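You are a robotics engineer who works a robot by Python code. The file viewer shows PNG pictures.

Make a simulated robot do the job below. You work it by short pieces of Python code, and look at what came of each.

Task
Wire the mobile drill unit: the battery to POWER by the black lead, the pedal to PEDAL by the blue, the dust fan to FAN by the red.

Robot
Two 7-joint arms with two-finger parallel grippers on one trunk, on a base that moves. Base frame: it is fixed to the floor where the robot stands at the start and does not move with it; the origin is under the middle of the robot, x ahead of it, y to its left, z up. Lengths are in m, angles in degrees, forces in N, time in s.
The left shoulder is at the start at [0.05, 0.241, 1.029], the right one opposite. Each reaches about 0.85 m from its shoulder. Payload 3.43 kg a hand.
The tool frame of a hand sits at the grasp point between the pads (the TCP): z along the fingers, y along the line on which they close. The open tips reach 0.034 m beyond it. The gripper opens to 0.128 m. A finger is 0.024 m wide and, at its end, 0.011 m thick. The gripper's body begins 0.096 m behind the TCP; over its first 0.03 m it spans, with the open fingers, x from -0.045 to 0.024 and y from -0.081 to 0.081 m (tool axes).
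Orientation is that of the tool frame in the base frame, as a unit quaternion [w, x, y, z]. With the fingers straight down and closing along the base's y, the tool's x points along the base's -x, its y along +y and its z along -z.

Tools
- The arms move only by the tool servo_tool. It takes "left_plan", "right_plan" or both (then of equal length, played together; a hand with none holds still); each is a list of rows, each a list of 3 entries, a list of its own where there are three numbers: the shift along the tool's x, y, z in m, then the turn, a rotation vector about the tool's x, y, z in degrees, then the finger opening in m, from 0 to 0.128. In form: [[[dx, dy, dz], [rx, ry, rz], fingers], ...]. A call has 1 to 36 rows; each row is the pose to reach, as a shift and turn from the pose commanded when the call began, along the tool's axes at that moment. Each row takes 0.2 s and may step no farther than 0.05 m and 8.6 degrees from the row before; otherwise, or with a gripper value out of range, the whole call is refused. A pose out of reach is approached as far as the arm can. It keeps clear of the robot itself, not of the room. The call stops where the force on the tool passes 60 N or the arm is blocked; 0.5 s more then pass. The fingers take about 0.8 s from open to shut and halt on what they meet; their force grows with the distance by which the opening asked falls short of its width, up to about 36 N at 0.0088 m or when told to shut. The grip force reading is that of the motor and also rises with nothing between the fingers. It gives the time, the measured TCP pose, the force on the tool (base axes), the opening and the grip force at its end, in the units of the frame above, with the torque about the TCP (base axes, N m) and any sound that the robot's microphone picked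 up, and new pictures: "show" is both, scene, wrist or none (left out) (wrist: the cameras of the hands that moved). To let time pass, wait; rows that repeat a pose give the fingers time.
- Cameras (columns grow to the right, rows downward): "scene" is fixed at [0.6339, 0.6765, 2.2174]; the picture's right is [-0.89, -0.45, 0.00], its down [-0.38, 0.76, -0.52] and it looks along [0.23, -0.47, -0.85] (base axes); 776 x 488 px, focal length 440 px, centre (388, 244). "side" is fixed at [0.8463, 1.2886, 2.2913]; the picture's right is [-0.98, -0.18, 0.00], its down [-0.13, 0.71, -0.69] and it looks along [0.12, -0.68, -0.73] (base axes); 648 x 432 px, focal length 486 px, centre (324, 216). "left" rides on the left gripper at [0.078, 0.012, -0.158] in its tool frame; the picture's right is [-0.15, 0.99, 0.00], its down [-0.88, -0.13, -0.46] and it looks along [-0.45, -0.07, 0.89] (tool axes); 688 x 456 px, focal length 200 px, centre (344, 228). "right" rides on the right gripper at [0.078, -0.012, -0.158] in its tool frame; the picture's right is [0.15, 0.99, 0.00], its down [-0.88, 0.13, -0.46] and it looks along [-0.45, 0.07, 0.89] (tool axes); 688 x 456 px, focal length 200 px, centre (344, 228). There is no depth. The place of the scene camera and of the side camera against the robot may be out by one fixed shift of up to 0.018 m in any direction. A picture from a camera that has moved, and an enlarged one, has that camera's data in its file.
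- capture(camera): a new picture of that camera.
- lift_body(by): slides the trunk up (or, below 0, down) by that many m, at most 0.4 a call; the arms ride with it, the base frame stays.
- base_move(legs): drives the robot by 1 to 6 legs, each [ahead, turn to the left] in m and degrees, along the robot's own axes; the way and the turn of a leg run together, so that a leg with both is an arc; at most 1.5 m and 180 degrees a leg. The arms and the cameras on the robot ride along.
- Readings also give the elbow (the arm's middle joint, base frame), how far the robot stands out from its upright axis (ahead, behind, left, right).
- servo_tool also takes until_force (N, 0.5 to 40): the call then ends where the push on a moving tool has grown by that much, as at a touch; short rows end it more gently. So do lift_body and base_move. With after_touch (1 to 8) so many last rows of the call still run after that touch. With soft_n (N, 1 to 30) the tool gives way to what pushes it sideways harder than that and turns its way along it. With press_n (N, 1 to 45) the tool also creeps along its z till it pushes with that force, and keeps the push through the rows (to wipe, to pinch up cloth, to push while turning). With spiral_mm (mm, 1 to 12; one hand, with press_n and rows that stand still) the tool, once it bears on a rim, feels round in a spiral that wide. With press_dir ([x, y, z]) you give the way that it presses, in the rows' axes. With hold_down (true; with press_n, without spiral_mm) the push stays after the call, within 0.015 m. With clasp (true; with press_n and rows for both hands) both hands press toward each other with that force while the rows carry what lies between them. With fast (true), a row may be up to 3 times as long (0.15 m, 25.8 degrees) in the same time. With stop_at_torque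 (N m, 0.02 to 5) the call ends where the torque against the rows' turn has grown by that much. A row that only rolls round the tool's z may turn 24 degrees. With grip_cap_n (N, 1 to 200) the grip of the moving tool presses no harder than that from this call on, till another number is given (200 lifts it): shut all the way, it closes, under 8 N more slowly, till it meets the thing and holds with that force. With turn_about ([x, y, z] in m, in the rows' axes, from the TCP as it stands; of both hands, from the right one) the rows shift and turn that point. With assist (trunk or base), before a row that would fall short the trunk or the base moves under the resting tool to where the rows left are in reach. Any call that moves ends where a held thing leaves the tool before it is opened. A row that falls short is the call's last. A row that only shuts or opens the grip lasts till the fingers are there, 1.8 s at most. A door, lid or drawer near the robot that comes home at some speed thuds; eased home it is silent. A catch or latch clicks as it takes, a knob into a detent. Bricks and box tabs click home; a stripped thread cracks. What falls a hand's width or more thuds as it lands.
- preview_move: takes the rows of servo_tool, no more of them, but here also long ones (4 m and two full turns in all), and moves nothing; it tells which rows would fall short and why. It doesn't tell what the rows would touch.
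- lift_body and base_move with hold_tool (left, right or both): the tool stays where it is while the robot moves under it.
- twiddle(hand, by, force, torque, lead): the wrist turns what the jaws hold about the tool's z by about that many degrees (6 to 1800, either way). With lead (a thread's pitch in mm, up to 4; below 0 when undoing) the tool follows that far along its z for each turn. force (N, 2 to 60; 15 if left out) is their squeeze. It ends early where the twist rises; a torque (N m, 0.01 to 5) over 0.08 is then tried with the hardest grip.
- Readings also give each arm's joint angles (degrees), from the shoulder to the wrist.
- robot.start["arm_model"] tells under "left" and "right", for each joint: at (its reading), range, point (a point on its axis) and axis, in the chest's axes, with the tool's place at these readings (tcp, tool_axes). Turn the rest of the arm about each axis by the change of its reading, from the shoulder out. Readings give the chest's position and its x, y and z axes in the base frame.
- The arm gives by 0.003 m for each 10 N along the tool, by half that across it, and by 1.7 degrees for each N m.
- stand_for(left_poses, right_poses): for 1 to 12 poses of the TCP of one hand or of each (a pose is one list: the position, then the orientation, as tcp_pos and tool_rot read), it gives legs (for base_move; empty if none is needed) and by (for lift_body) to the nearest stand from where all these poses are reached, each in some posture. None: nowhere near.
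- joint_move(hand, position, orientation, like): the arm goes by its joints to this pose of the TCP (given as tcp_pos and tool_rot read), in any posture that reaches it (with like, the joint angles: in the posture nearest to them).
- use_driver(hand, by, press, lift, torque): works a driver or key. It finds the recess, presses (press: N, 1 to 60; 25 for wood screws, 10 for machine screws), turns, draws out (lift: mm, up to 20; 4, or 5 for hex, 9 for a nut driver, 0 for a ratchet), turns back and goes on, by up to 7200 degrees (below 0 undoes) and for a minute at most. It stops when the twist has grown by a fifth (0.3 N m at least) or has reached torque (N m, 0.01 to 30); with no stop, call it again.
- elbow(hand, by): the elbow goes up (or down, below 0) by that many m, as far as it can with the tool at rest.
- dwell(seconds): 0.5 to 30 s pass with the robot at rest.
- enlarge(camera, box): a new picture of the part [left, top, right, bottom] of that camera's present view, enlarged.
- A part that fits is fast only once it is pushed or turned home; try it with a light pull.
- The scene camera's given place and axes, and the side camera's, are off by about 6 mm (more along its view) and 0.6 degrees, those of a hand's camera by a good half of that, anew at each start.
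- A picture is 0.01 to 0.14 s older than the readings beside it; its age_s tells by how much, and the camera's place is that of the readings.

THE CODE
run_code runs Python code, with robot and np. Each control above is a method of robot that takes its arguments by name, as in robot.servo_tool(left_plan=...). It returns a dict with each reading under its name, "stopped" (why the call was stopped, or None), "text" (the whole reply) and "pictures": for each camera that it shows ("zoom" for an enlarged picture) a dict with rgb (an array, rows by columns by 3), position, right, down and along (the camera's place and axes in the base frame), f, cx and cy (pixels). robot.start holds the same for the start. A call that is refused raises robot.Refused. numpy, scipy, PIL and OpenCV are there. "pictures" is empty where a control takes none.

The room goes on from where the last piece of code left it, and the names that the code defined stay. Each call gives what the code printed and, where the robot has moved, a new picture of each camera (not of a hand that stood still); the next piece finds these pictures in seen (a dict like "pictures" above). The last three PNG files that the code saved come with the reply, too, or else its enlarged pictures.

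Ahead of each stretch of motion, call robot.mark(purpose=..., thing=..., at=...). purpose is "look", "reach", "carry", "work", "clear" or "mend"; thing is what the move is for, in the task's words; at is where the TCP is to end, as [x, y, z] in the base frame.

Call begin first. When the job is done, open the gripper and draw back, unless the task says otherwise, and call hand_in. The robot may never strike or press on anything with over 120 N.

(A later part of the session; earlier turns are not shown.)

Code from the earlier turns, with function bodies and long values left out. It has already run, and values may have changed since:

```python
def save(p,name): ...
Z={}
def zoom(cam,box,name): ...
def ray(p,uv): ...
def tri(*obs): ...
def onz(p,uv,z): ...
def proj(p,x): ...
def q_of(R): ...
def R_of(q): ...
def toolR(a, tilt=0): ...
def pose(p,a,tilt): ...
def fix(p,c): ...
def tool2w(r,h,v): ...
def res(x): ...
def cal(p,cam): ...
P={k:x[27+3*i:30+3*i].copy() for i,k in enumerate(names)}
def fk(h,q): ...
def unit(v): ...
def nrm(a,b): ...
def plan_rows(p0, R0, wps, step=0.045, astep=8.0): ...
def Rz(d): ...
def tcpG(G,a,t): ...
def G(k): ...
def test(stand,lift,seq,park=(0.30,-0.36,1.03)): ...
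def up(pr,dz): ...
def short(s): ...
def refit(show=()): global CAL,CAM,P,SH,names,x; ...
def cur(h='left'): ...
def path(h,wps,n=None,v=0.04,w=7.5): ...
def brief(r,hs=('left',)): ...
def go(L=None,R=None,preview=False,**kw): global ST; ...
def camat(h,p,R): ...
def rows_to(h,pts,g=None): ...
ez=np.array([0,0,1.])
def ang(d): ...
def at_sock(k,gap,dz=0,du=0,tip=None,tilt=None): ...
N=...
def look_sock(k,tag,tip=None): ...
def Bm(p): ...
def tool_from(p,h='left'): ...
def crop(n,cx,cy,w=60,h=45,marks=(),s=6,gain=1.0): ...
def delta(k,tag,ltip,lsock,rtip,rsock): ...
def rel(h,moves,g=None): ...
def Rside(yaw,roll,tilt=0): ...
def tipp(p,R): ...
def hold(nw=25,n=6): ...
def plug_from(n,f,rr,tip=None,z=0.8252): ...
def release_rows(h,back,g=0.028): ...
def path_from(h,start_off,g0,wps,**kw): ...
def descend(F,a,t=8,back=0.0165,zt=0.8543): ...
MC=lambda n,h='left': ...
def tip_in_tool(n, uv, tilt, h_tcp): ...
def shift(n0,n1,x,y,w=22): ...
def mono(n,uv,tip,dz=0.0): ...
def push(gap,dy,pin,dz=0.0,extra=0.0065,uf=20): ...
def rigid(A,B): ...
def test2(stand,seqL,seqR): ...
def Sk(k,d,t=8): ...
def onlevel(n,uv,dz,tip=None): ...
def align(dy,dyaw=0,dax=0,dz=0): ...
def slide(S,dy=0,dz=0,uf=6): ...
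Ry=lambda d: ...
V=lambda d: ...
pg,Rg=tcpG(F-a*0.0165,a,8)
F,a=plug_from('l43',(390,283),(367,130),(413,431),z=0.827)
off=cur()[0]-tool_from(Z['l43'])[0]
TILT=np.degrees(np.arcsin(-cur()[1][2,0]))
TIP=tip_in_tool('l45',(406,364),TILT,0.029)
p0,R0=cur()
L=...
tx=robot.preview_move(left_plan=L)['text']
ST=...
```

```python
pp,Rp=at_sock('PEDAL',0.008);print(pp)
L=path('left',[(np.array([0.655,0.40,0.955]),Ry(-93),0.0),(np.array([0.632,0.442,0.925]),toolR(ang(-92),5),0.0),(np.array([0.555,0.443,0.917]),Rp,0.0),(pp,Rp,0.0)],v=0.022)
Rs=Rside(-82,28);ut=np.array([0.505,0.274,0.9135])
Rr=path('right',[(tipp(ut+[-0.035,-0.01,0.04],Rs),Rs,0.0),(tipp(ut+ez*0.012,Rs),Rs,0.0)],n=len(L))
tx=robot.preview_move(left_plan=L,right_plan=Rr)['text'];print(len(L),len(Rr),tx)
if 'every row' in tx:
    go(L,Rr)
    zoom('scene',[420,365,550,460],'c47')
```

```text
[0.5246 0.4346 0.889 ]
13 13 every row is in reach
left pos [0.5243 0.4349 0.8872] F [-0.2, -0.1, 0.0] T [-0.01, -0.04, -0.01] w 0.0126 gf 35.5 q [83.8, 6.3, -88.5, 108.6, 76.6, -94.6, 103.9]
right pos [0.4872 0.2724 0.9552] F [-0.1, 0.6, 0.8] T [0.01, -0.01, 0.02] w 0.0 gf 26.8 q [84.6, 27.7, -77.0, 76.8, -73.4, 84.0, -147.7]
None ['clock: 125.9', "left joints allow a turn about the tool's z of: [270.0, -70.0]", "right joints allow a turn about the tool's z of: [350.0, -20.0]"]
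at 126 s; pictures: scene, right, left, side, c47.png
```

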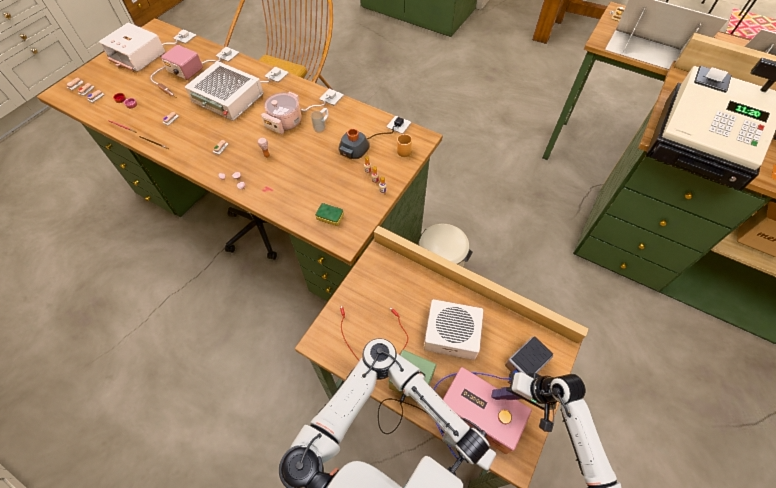

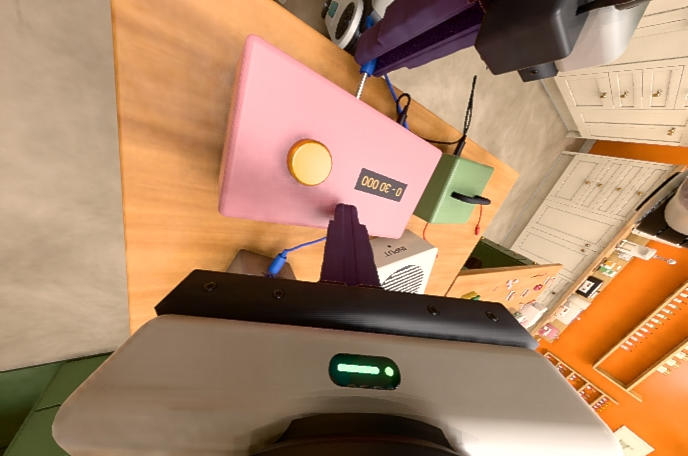

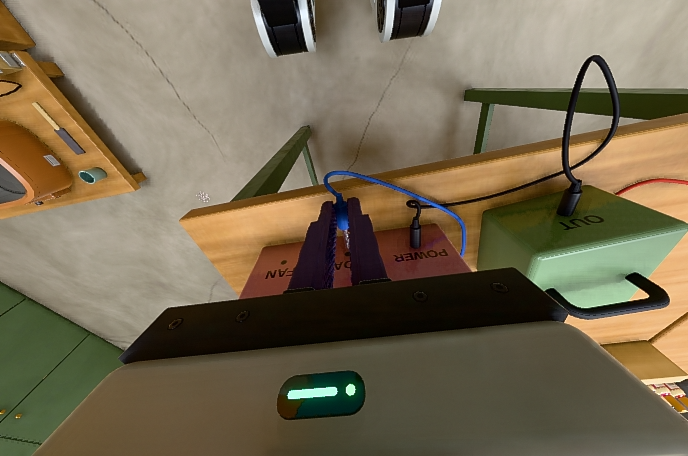

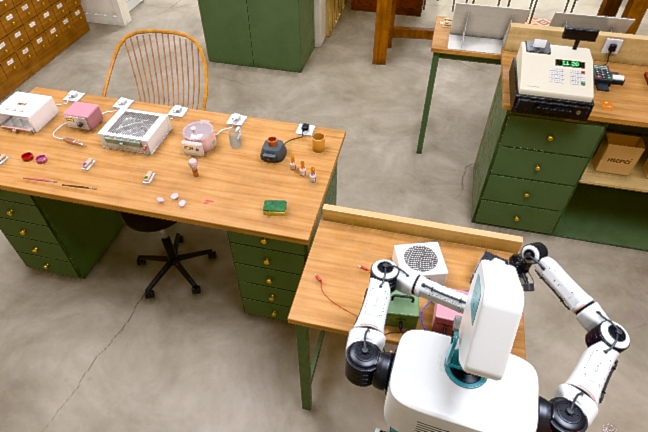

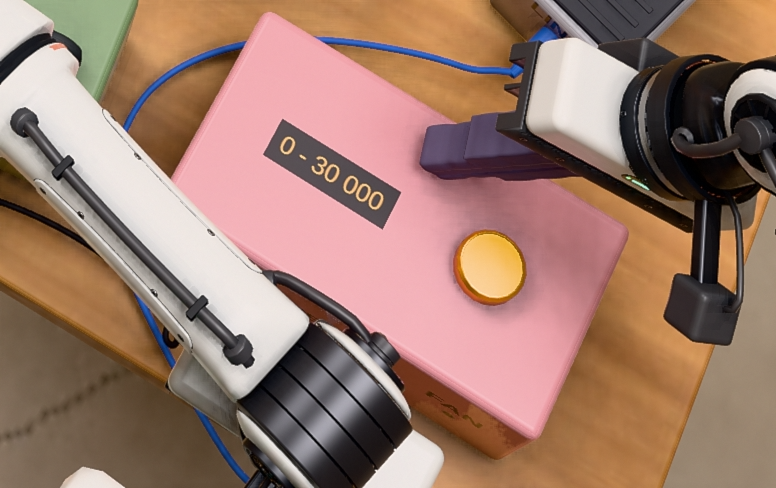

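```python
zs=[cur()[0][2]];zoom('left',[295,215,385,275],'l48');zs.append(tool_from(Z['l48'])[0][2])
robot.mark(purpose='work',thing='drill unit (hold it steady)',at=(cur('right')[0]-ez*0.006).tolist())
hold(25,6);brief(ST)
zoom('left',[295,215,385,275],'l49');zs+=[cur()[0][2],tool_from(Z['l49'])[0][2]];print(np.array(zs))
crop('l49',395,275,70,70,[(406,250)],s=5,gain=2.2).save('b.png')
zoom('right',[330,50,420,130],'r49')
```

```text
right pos [0.4879 0.2731 0.9494] F [-4.3, 2.8, 25.6] T [0.25, -0.05, 0.04] w 0.0 gf 26.7 q [83.5, 27.9, -76.8, 76.7, -73.7, 83.0, -148.6]
None ['clock: 127.2', "right joints allow a turn about the tool's z of: [350.0, -20.0]"]
left pos [0.5253 0.4362 0.8886] F [0.5, -0.4, -0.1] T [-0.03, 0.01, -0.02] w 0.0126 gf 36.3 q [83.7, 6.4, -88.5, 108.6, 76.5, -94.5, 104.0]
None ['clock: 127.2', "right joints allow a turn about the tool's z of: [350.0, -20.0]"]
[0.8872 0.8876 0.8886 0.8891]
at 127 s; pictures: scene, right, side, l49.png, b.png, r49.png
```

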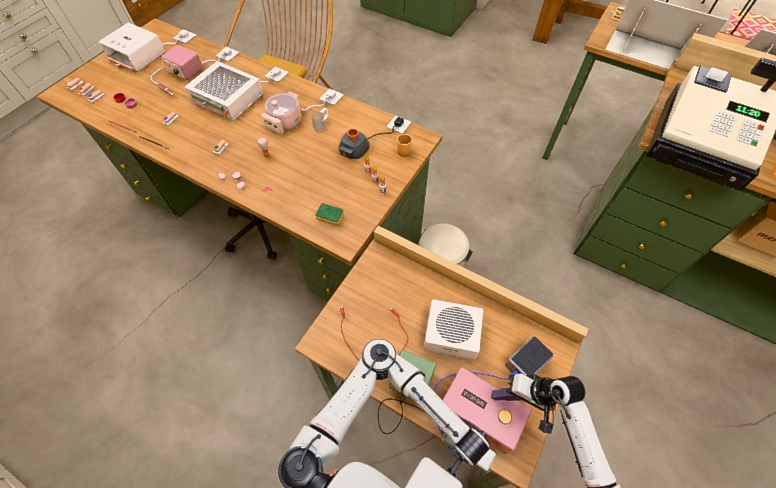

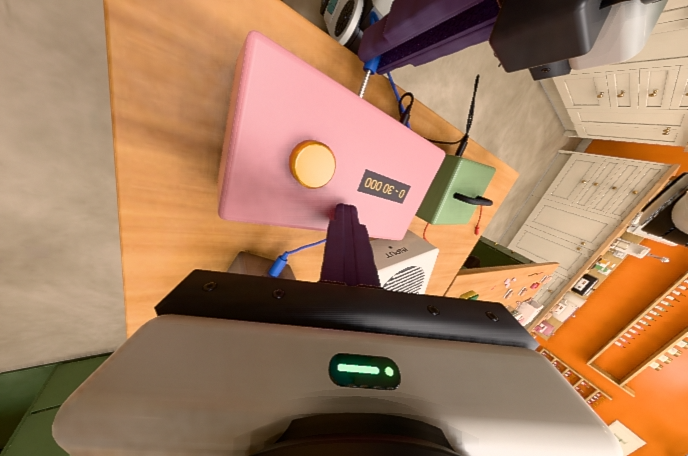

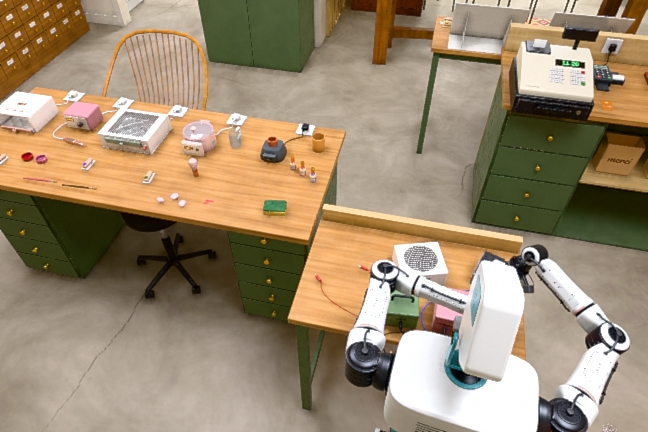

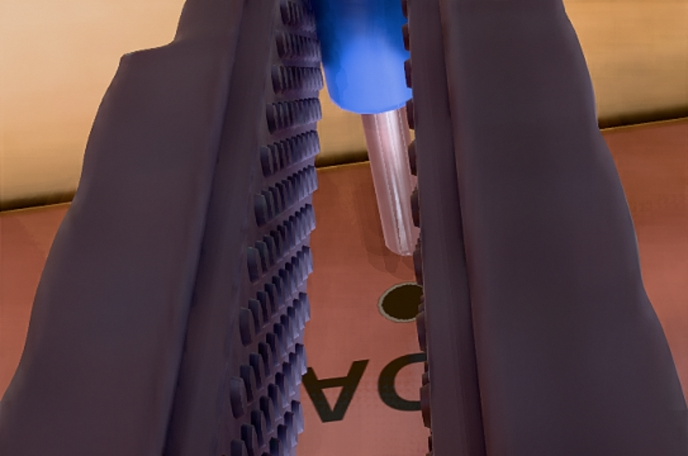

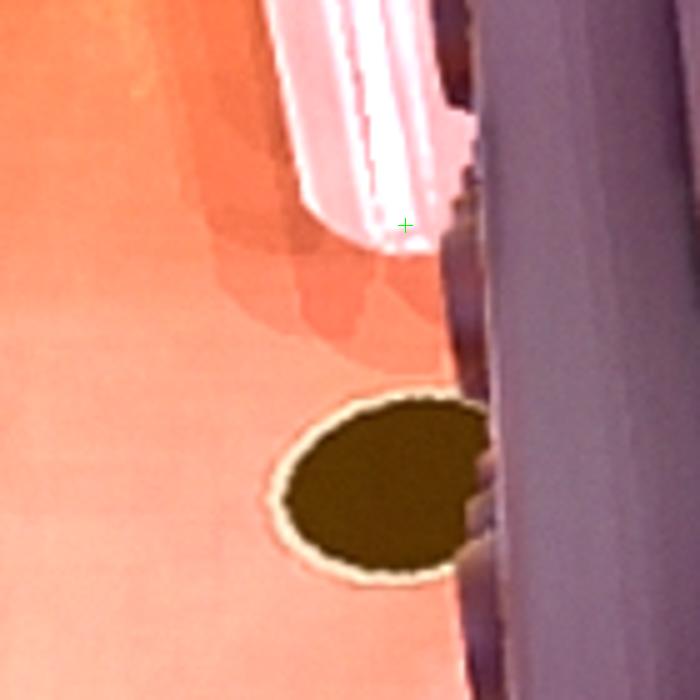

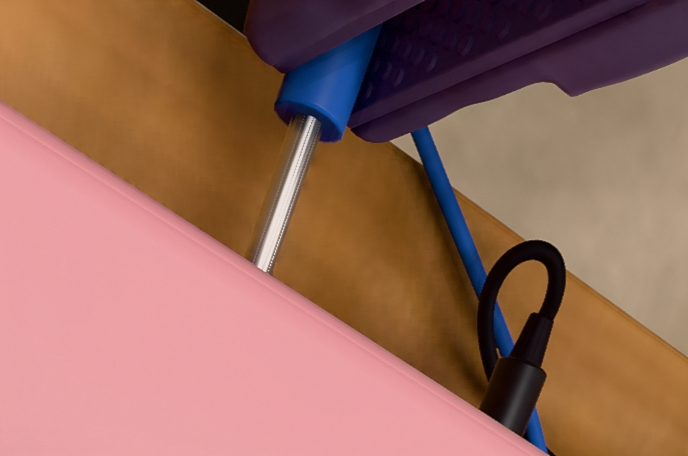

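```python
gap,dy=mono('l49',(407,302),tip_in_tool('l49',(406,250),TILT,0.029),0.001)
print([onlevel('l49',uv,-0.0375) for uv in[(5,212),(70,203),(340,166),(605,129),(685,119)]])
robot.mark(purpose='work',thing='blue lead into PEDAL',at=(cur()[0]-N['PEDAL']*(gap+0.028)).tolist())
slide([0.003,gap-0.002,gap,gap+0.002,gap+0.005,gap+0.009,gap+0.013,gap+0.016],dy,0.001,uf=7)
zoom('left',[295,200,385,260],'l50')
```

```text
gap 9.1, tool-y offset -1.2 mm
[array([ 11.9778, -69.6416, -37.5   ]), array([ 11.9504, -58.1813, -37.5   ]), array([ 11.9193, -11.2895, -37.5   ]), array([ 11.7466,  33.6921, -37.5   ]), array([ 11.9384,  47.0588, -37.5   ])]
left pos [0.5206 0.4114 0.8899] F [2.8, 3.4, -1.4] T [0.12, -0.06, 0.1] w 0.0126 gf 36.0 q [84.1, 6.6, -88.7, 103.7, 76.9, -93.2, 99.1]
None ['clock: 129.2', "left joints allow a turn about the tool's z of: [270.0, -80.0]"]
at 129 s; pictures: scene, left, side, l50.png
```

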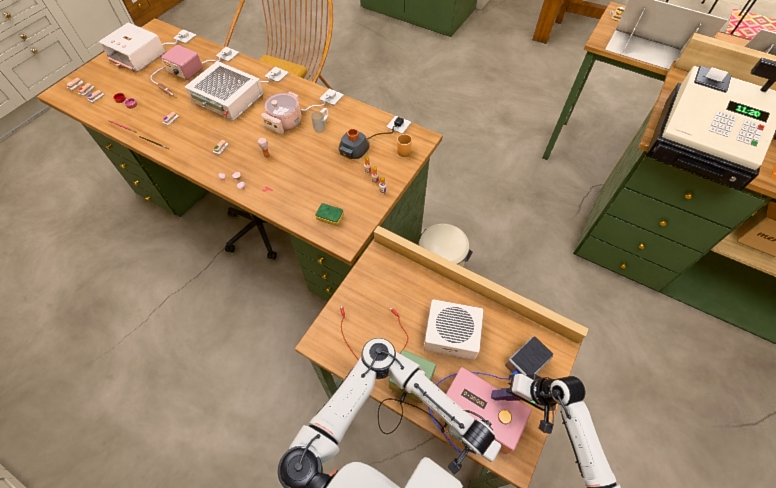

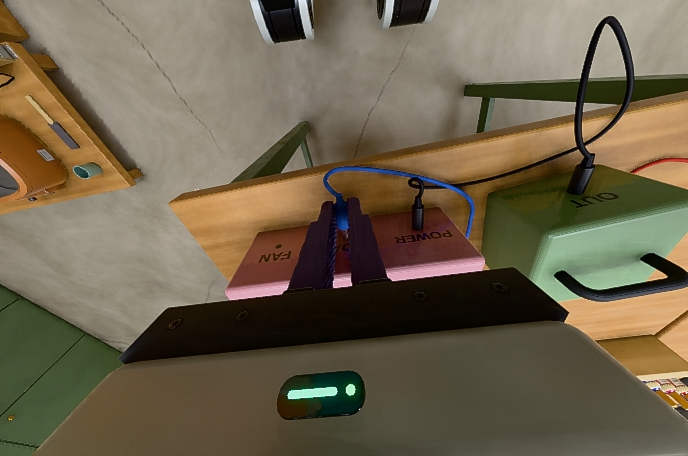

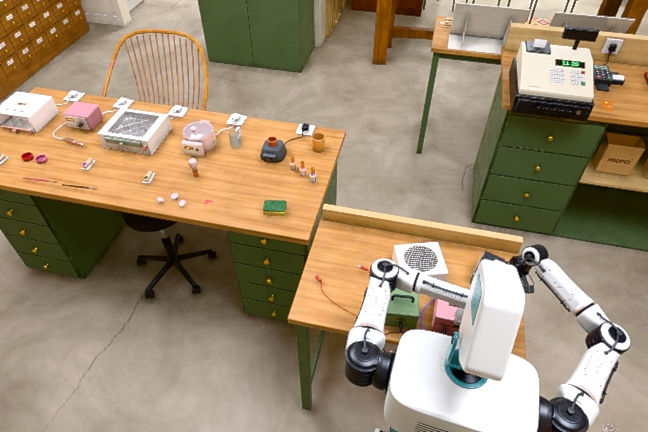

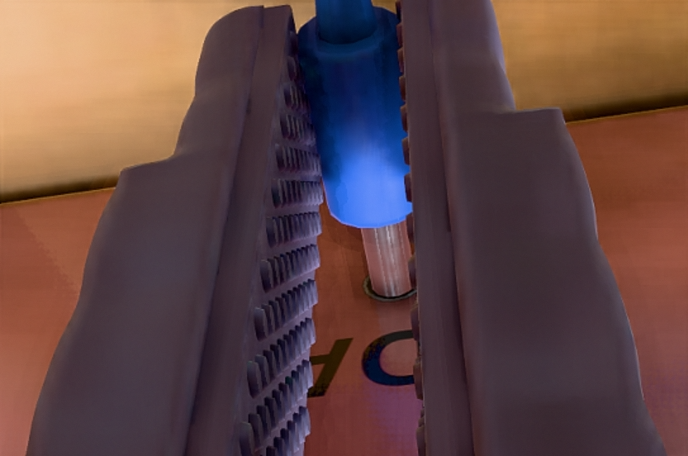

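```python
print(onlevel('l50',(391,283),0,tip_in_tool('l50',(370,205),TILT,0.029)))
slide([0.003,0.006,0.009,0.012,0.014,0.016,0.0175,0.019,0.020],0.0006,-0.0003,uf=20);brief(ST,['right'])
zoom('left',[295,200,385,260],'l51');zoom('scene',[325,280,455,362],'c51')
```

```text
[13.5154  0.8786 -0.    ]
left pos [0.52   0.3955 0.8908] F [4.4, 12.1, -1.4] T [0.3, -0.13, 0.13] w 0.0126 gf 35.8 q [84.1, 6.8, -88.4, 100.4, 77.3, -92.7, 95.5]
None ['clock: 131.3', "left joints allow a turn about the tool's z of: [270.0, -80.0]", 'heard: snap']
right pos [0.4864 0.2716 0.9502] F [-2.4, -0.9, 24.6] T [0.19, -0.06, 0.07] w 0.0 gf 26.9 q [83.0, 27.9, -77.0, 76.4, -74.0, 82.5, -149.1]
None ['clock: 131.3', "left joints allow a turn about the tool's z of: [270.0, -80.0]", 'heard: snap']
at 131 s; pictures: scene, left, side, l51.png, c51.png
```

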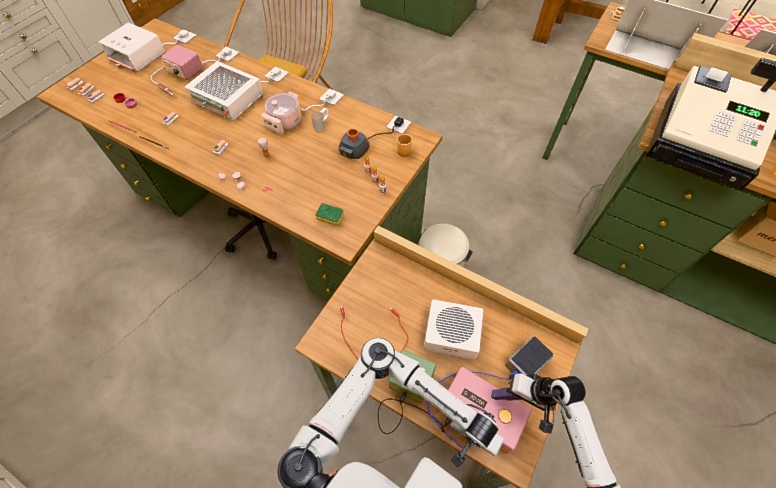

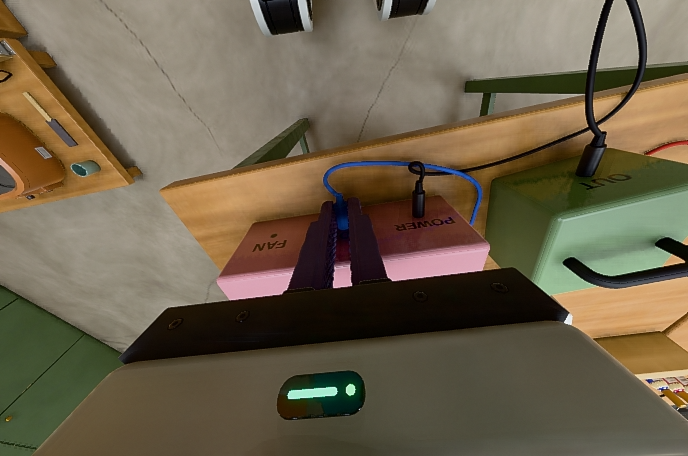

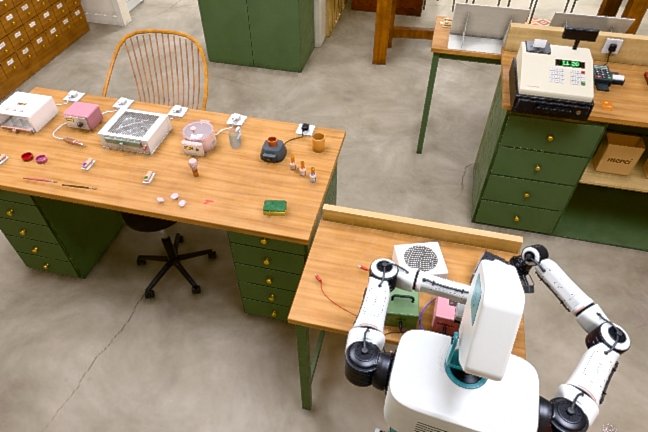

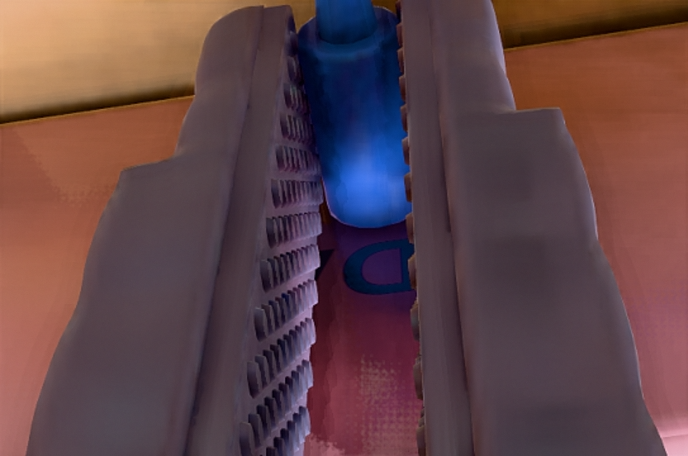

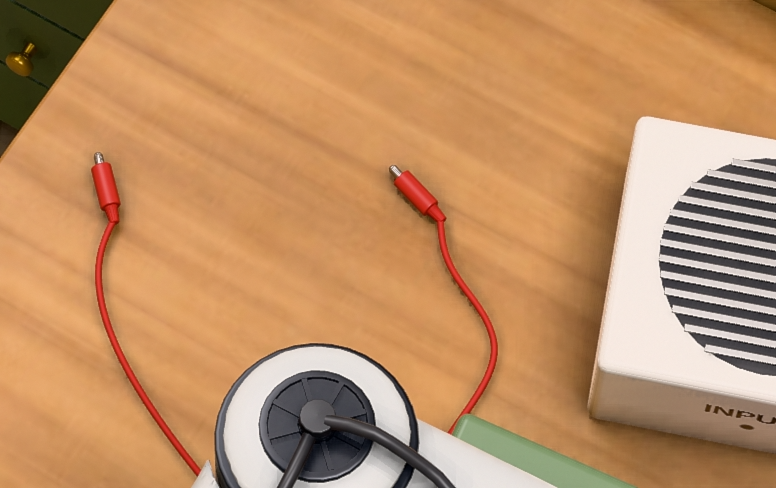

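```python
p0,R0=cur();n=unit([R0[0,0],R0[1,0],0])
robot.mark(purpose='clear',thing='blue lead',at=(p0+ez*0.05).tolist())
go(release_rows('left',n*0.0055+np.array([0.001,0,0]),0.028))
F,a=plug_from('c51',(402,178),(431,209),(392,167),z=0.826)
pg,Rg=tcpG(F-a*0.0165,a,8)
zoom('scene',[380,320,510,405],'c52');print('fan shift',[shift('c_bat','c52',*uv) for uv in[(584,183),(420,176),(560,220)]])
hd=ST['robot x, y, heading']
for ft,yaw,roll in[((0.615,0.135),-100,48),((0.615,0.135),-105,45),((0.62,0.125),-108,45),((0.61,0.145),-98,45)]:
    Rf=Rside(yaw,roll);pf=tipp([ft[0],ft[1],0.907],Rf)
    print(ft,yaw,roll,test2(hd,[up((pg,Rg),.15),(pg,Rg),up(Sk('INPUT',.015),.09),Sk('INPUT',.015),Sk('INPUT',-0.005)],[up((pf,Rf),.03)]*2+[(pf,Rf)]*3))
```

```text
left pos [0.5215 0.3952 0.8891] F [-0.4, 0.9, 0.1] T [0.0, 0.0, -0.02] w 0.0275 gf 0.2 q [84.1, 7.1, -88.6, 101.4, 76.3, -92.7, 96.2]
None ['clock: 132.7', "left joints allow a turn about the tool's z of: [270.0, -80.0]"]
front [0.9035 0.1343 0.826 ] rear [0.8801 0.1439 0.826 ] dir -22.5
fan shift [(0, 0, 0.99), (0, 0, 1.0), (0, 0, 0.98)]
(0.615, 0.135) -100 48 every row is in reach
(0.615, 0.135) -105 45 every row is in reach
(0.62, 0.125) -108 45 every row is in reach
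(0.61, 0.145) -98 45 every row is in reach
at 133 s; pictures: scene, left, side, c52.png
```

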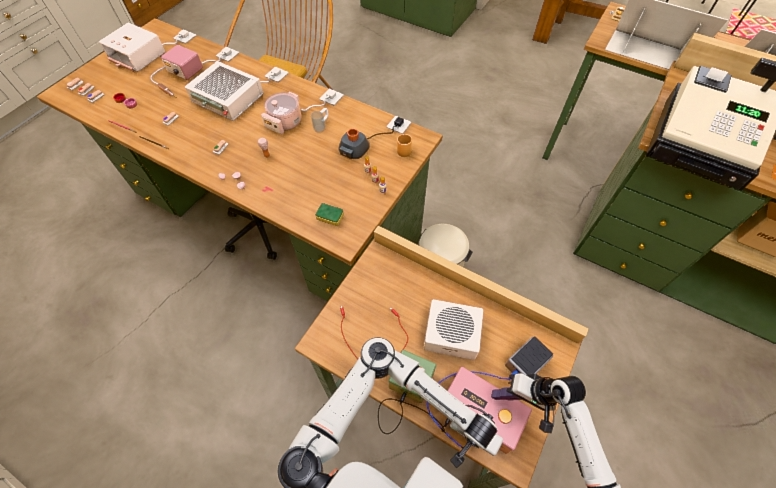

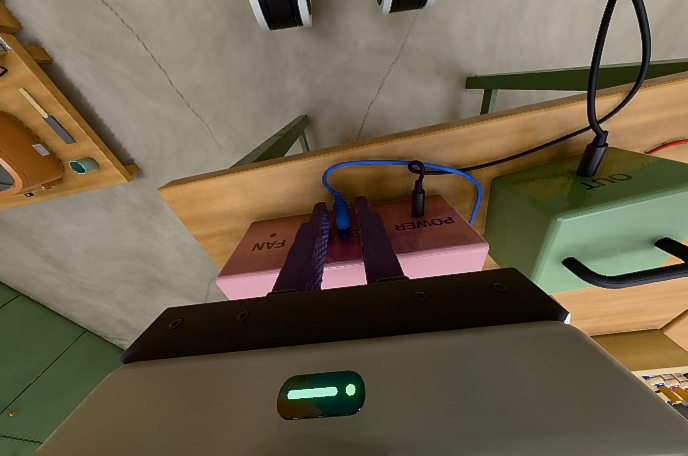

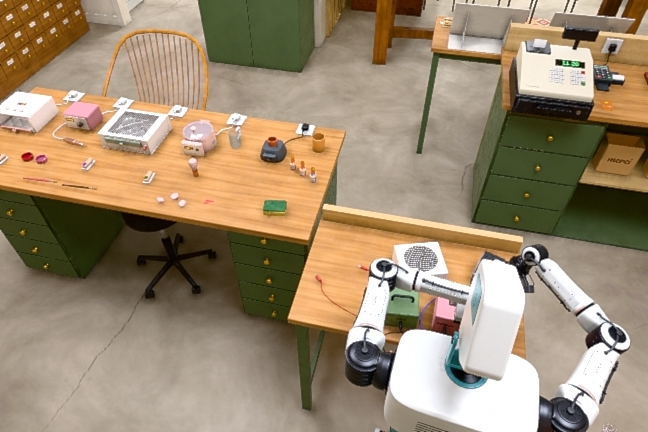

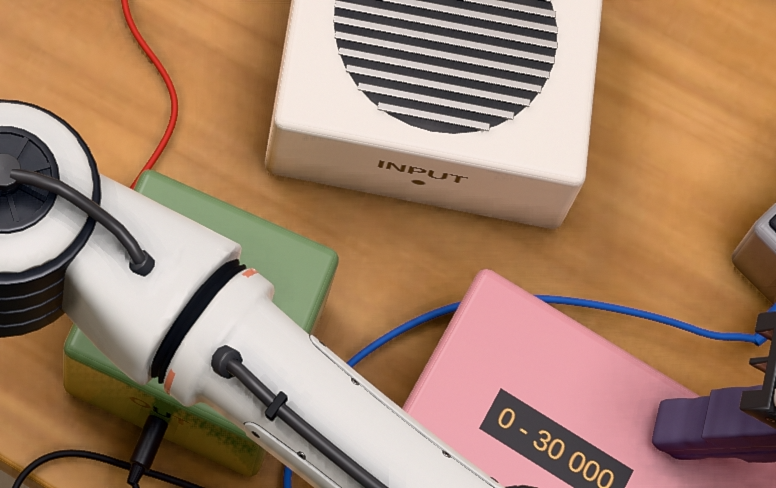

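```python
Rf=Rside(-104,45);ft=np.array([0.616,0.133,0.906])
p0,R0=cur();pr,R0r=cur('right')
L=path('left',[(p0+n*0.007+ez*0.055,R0,0.028),(np.array([0.60,0.375,0.995]),toolR(ang(-85),5),0.028),(np.array([0.80,0.22,0.99]),toolR(ang(-42),6),0.028),(pg-Rg[:,2]*0.04,Rg,0.028)],v=0.036)
Rr=path_from('right',ez*0.014,0.0,[(pr+ez*0.035+np.array([-0.005,-0.01,0]),R0r,0.0),(tipp(ft+[-0.05,0.04,0.05],Rf),Rside(-98,41),0.0),(tipp(ft+ez*0.014,Rf),Rf,0.0)],n=len(L))
tx=robot.preview_move(left_plan=L,right_plan=Rr)['text'];print(len(L),len(Rr),tx)
if 'every row' in tx:
    robot.mark(purpose='reach',thing='red lead',at=pg.tolist())
    go(L,Rr);zoom('left',[295,177,385,237],'l53');c=cal(Z['l53'],'left');print(proj(c,F),proj(c,F-a*0.0255))
```

```text
17 17 every row is in reach
left pos [0.8771 0.1431 0.8978] F [0.3, 0.2, -0.2] T [0.01, -0.02, 0.0] w 0.0275 gf 0.0 q [85.2, 40.8, -85.2, 66.1, 78.2, -91.5, 100.7]
right pos [0.5942 0.1375 0.9408] F [-0.8, 0.2, 0.1] T [-0.01, 0.0, -0.02] w 0.0 gf 26.3 q [80.1, 4.1, -73.0, 39.8, -72.7, 66.1, -147.8]
None ['clock: 137.3', "left joints allow a turn about the tool's z of: [270.0, -70.0]", "right joints allow a turn about the tool's z of: [330.0, -20.0]"]
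[385.8107 258.0597] [360.4542 111.5859]
at 137 s; pictures: scene, right, left, side, l53.png
```

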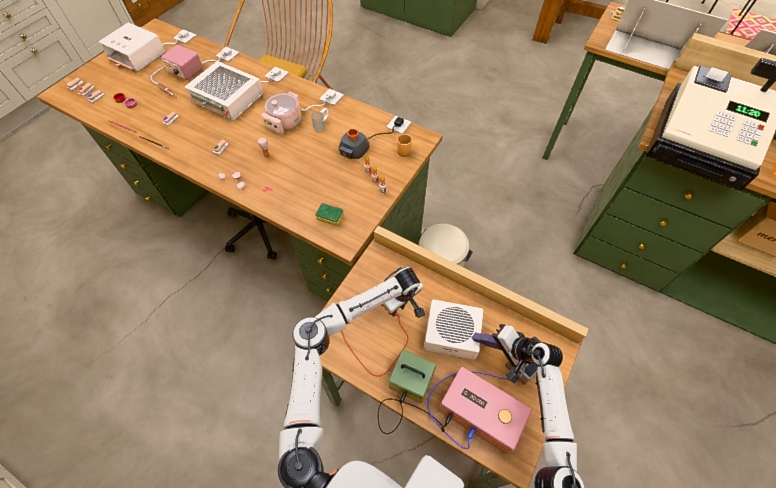

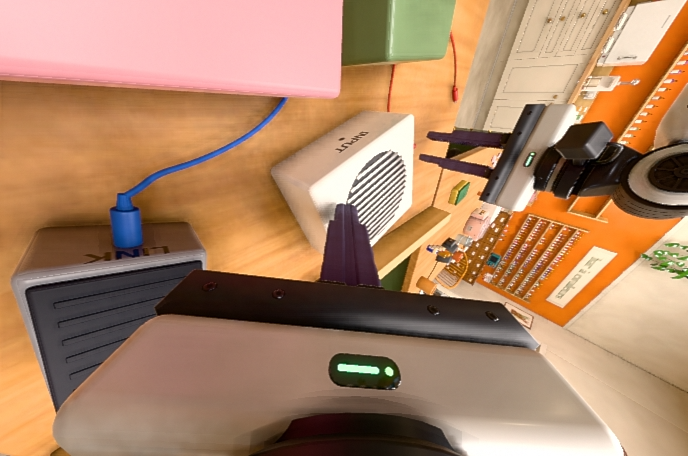

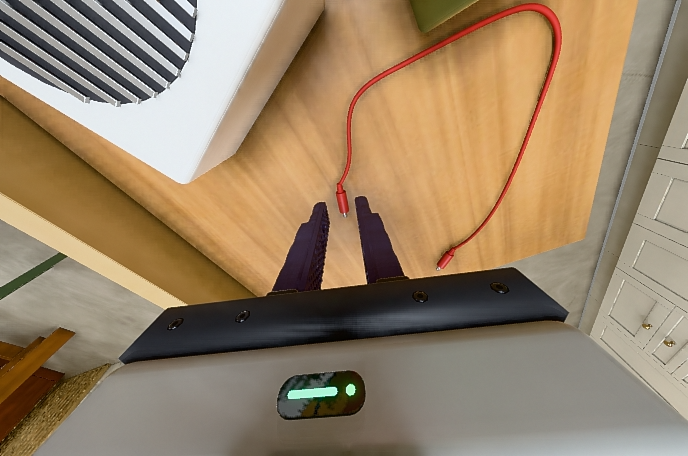

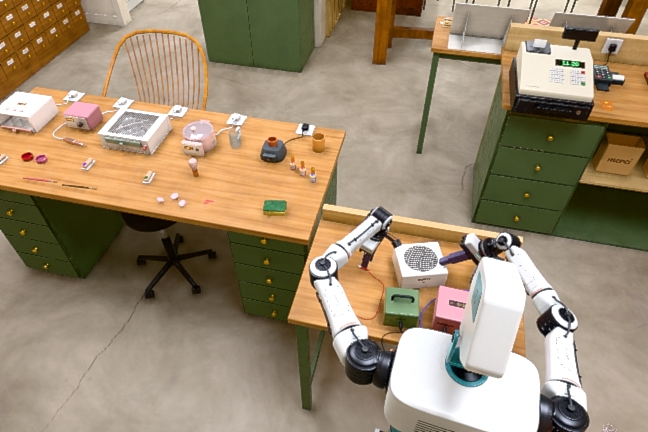

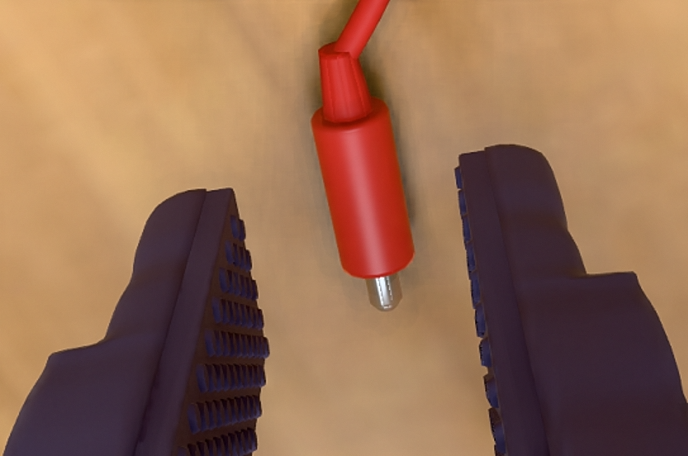

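```python
F,a=plug_from('l53',(378,260),(349.5,113),(387,306),z=0.826)
off=cur()[0]-tool_from(Z['l53'])[0];print(off)
descend(F+off*np.array([1,1,0])*0.5,a,zt=0.855)
zoom('left',[295,185,385,245],'l54')
if abs(cur()[0][2]-0.856)<0.0025:
    go([[[0,0,0],[0,0,0],0.0]]);zoom('left',[295,200,385,260],'l55')
    zoom('right',[300,105,390,165],'r55');print(proj(cal(Z['r55'],'right'),P['INPUT']))
```

```text
front [0.9032 0.133  0.826 ] rear [0.8793 0.1425 0.826 ] dir -21.6
[-0.0007 -0.0002  0.0004]
aim [0.8835 0.1406 0.855 ]
left pos [0.8851 0.1407 0.856 ] F [-0.2, -0.5, -0.2] T [0.0, 0.01, -0.03] w 0.0275 gf 0.1 q [81.0, 40.0, -85.2, 63.1, 76.6, -87.4, 100.4]
None ['clock: 140.9', "left joints allow a turn about the tool's z of: [270.0, -70.0]", 'a touch in row 9; it went on from row 11']
left pos [0.885  0.1406 0.8561] F [0.8, 0.4, -0.3] T [0.0, 0.05, 0.0] w 0.0107 gf 36.3 q [81.0, 40.0, -85.2, 63.1, 76.6, -87.4, 100.4]
None ['clock: 141.7', "left joints allow a turn about the tool's z of: [270.0, -70.0]"]
[318.5875 251.7992]
at 142 s; pictures: scene, left, side, l54.png, l55.png, r55.png
```

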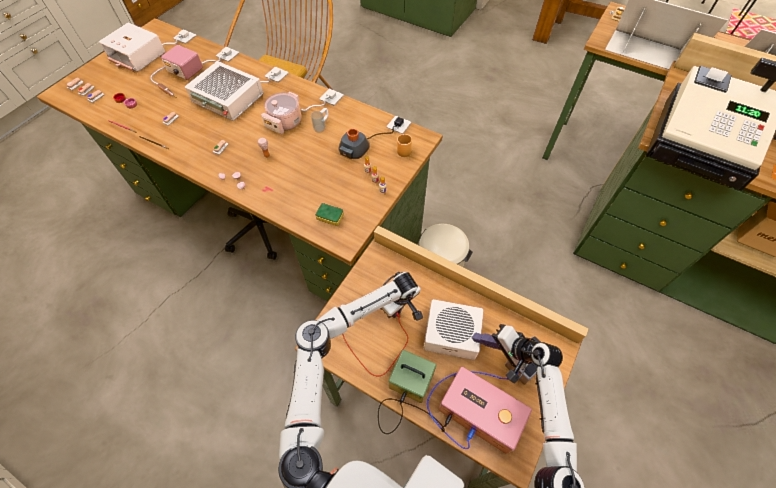

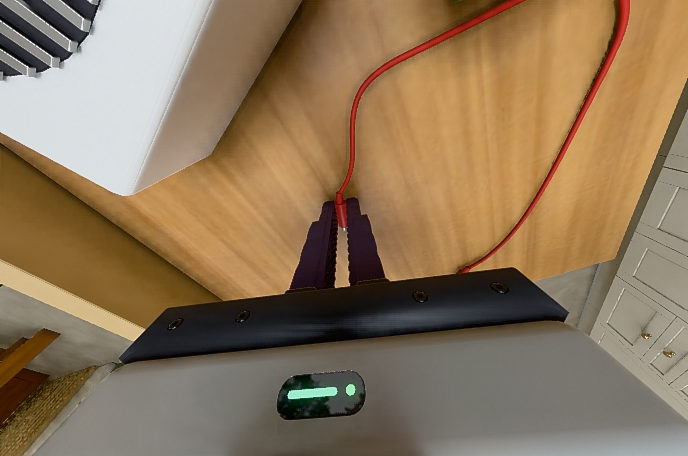

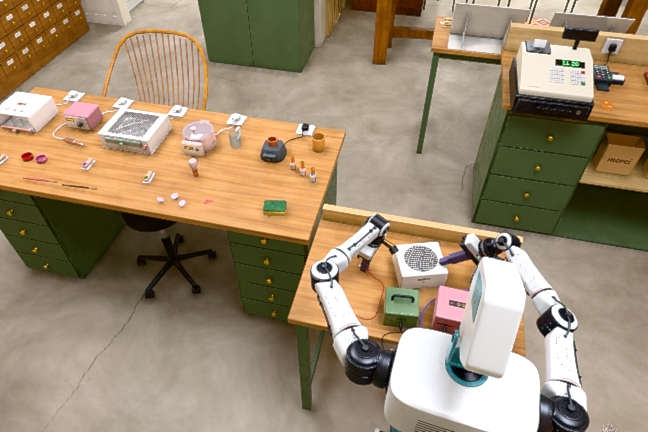

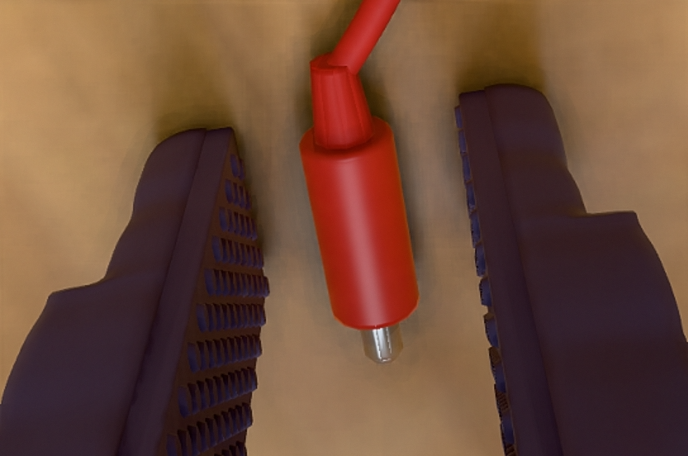

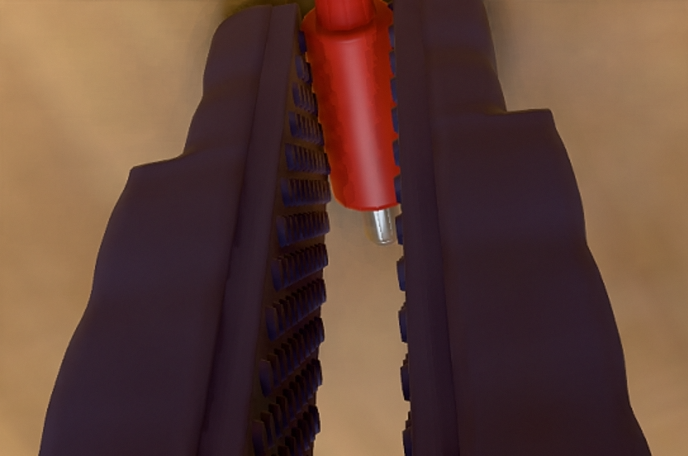

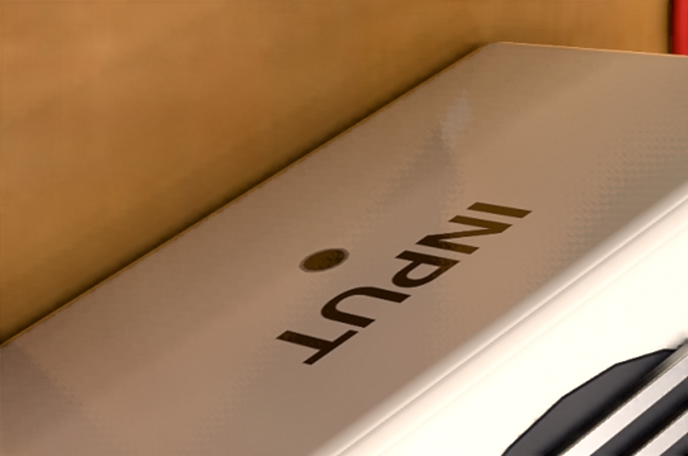

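```python
TILT=np.degrees(np.arcsin(-cur()[1][2,0]));TIP=tip_in_tool('l55',(383,240),TILT,0.030);print(TILT,TIP)
nI=N['INPUT'];pp,Rp=at_sock('INPUT',0.006);print(pp)
p0,R0=cur()
L=path('left',[(p0+np.array([-0.008,0.01,0.05]),Ry(-27),0.0),(np.array([0.80,0.215,0.968]),Ry(-52),0.0),(pp+np.array([0.012,0.006,0.075]),Rp,0.0),(pp+nI*0.002+ez*0.025,Rp,0.0),(pp,Rp,0.0)],v=0.024)
tx=robot.preview_move(left_plan=L)['text'];print(len(L),tx)
if 'every row' in tx:
    robot.mark(purpose='carry',thing='red lead',at=pp.tolist())
    go(L);brief(ST,['right']);zoom('left',[295,200,385,260],'l56');print(tool_from(Z['l56'])[0])
```

```text
7.8296163852735035 [-0.0231 -0.0001  0.0335]
[0.6589 0.2233 0.89  ]
17 every row is in reach
left pos [0.6589 0.2249 0.8883] F [-0.3, -0.6, 0.1] T [0.01, -0.01, -0.03] w 0.0107 gf 36.6 q [83.4, 25.0, -86.0, 84.4, 76.0, -89.9, 83.4]
None ['clock: 145.5', "left joints allow a turn about the tool's z of: [250.0, -90.0]"]
right pos [0.5937 0.138  0.9386] F [0.2, 0.0, -0.2] T [-0.02, 0.0, 0.0] w 0.0 gf 26.6 q [79.7, 4.0, -73.0, 39.6, -72.7, 65.9, -148.2]
None ['clock: 145.5', "left joints allow a turn about the tool's z of: [250.0, -90.0]"]
[0.6574 0.2238 0.8893]
at 146 s; pictures: scene, left, side, l56.png
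```

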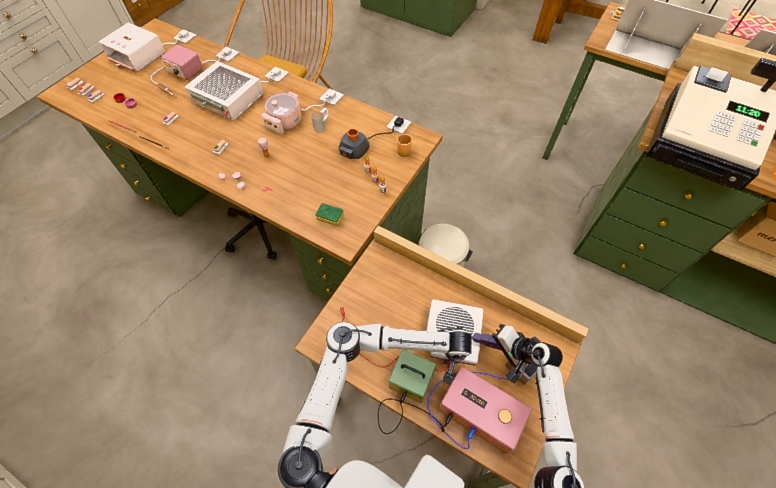

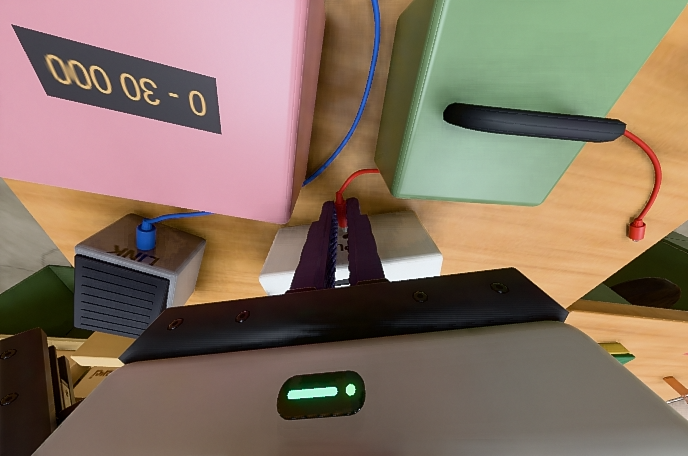

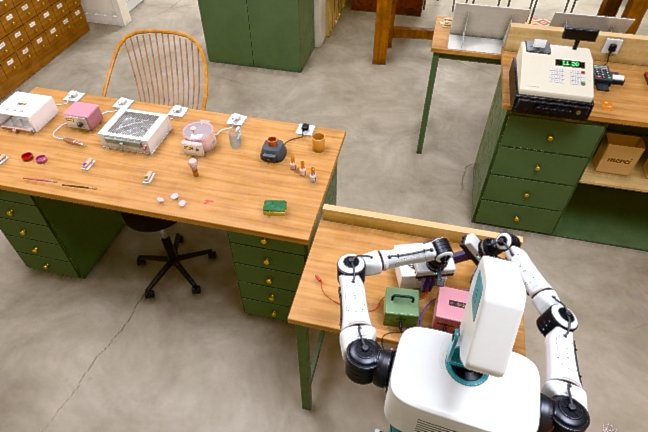

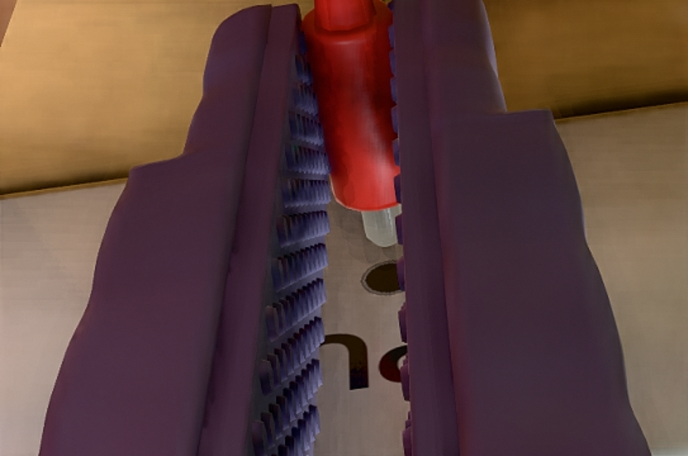

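```python
robot.mark(purpose='work',thing='dust fan (hold it steady)',at=(cur('right')[0]-ez*0.008).tolist())
hold(28,6);brief(ST)
zoom('left',[295,200,385,260],'l57');print(tool_from(Z['l57'])[0])
zoom('right',[300,95,390,155],'r57');print(proj(cal(Z['r57'],'right'),P['INPUT']))
```

```text
right pos [0.5933 0.1382 0.9355] F [-4.0, 5.3, 26.7] T [0.08, -0.32, 0.03] w 0.0 gf 26.2 q [78.5, 4.2, -72.3, 39.3, -72.2, 64.9, -149.9]
None ['clock: 146.9', "right joints allow a turn about the tool's z of: [330.0, -20.0]"]
left pos [0.6578 0.2273 0.8897] F [0.3, -0.6, -0.2] T [-0.05, -0.01, 0.02] w 0.0107 gf 35.6 q [83.3, 25.0, -86.0, 84.4, 76.0, -89.9, 83.4]
None ['clock: 146.9', "right joints allow a turn about the tool's z of: [330.0, -20.0]"]
[0.6574 0.2265 0.89  ]
[323.0096 331.5038]
at 147 s; pictures: scene, side, l57.png, r57.png
```

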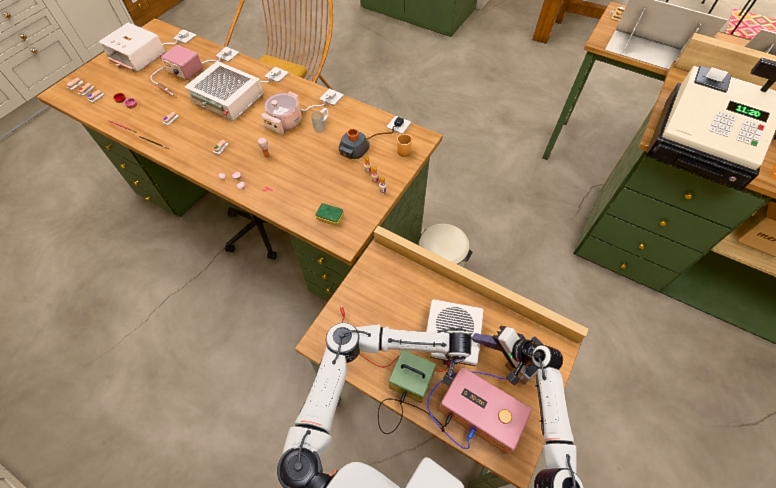

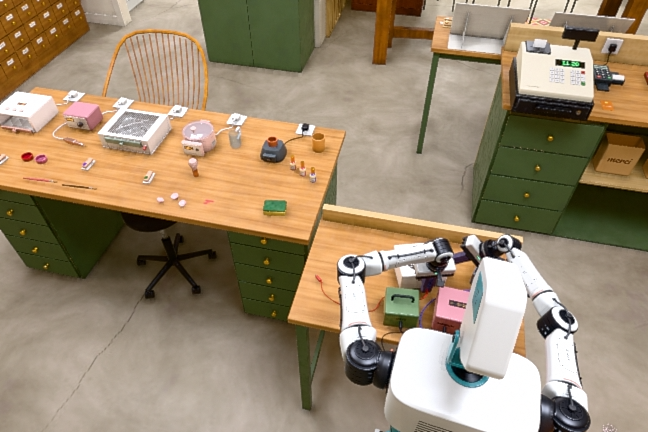

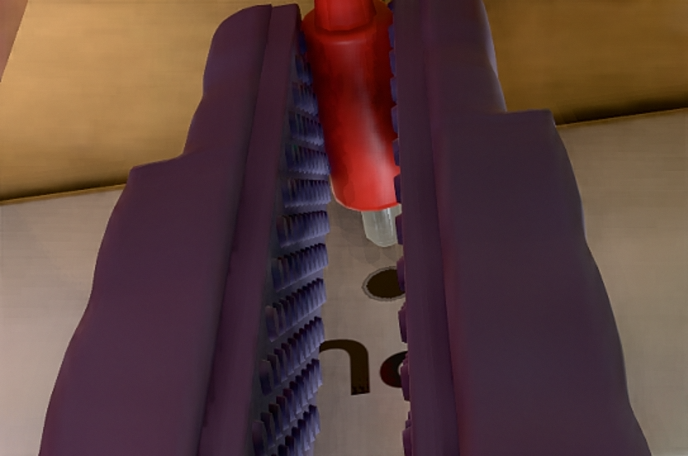

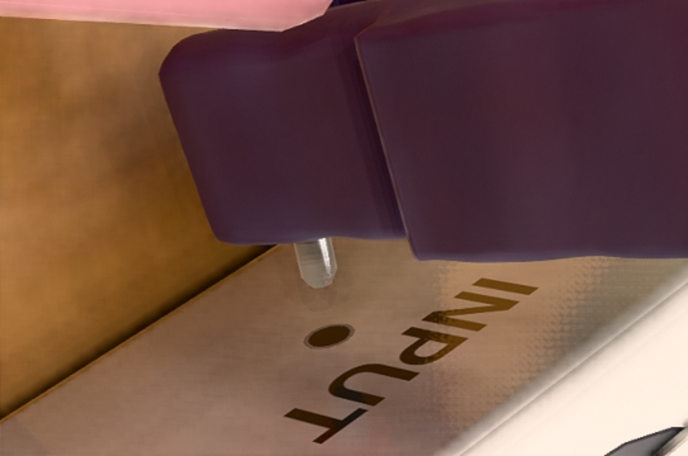

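```python
d,_,_=delta('INPUT','57',(382,242),(388,283),(321,283),(329.5,335.5))
gap,dy=mono('l57',(388,283),tip_in_tool('l57',(382,242),TILT,0.030),d[2])
dz=float(np.clip(d[2],-0.001,0.001))
if abs(d[2])<0.002 and abs(dy)<0.002:
    robot.mark(purpose='work',thing='red lead into the dust fan',at=(cur()[0]-nI*(gap+0.009)).tolist())
    push(gap,dy,0.009,dz=dz,extra=0.007);brief(ST,['right']);zoom('left',[295,200,385,260],'l58');zoom('right',[300,95,390,155],'r58')
```

```text
tip [0.6653 0.1993 0.8614] [1.2, 1.2] sock [0.6672 0.1918 0.8609] [1.4, 1.4] gap 7.8 lat(u) 0.2 up -0.6 mm
gap 7.5, tool-y offset -0.3 mm
13 rows
left pos [0.6632 0.2082 0.8896] F [-0.5, 8.8, 0.7] T [0.25, -0.02, 0.09] w 0.0107 gf 35.9 q [83.3, 23.9, -85.5, 78.7, 76.7, -89.6, 78.7]
None ['clock: 150.0', "left joints allow a turn about the tool's z of: [250.0, -90.0]"]
right pos [0.5936 0.1371 0.935 ] F [-2.8, -0.8, 27.4] T [0.01, -0.4, -0.13] w 0.0 gf 26.4 q [78.4, 4.1, -72.2, 39.0, -72.1, 64.3, -150.1]
None ['clock: 150.0', "left joints allow a turn about the tool's z of: [250.0, -90.0]"]
at 150 s; pictures: scene, left, side, l58.png, r58.png
```

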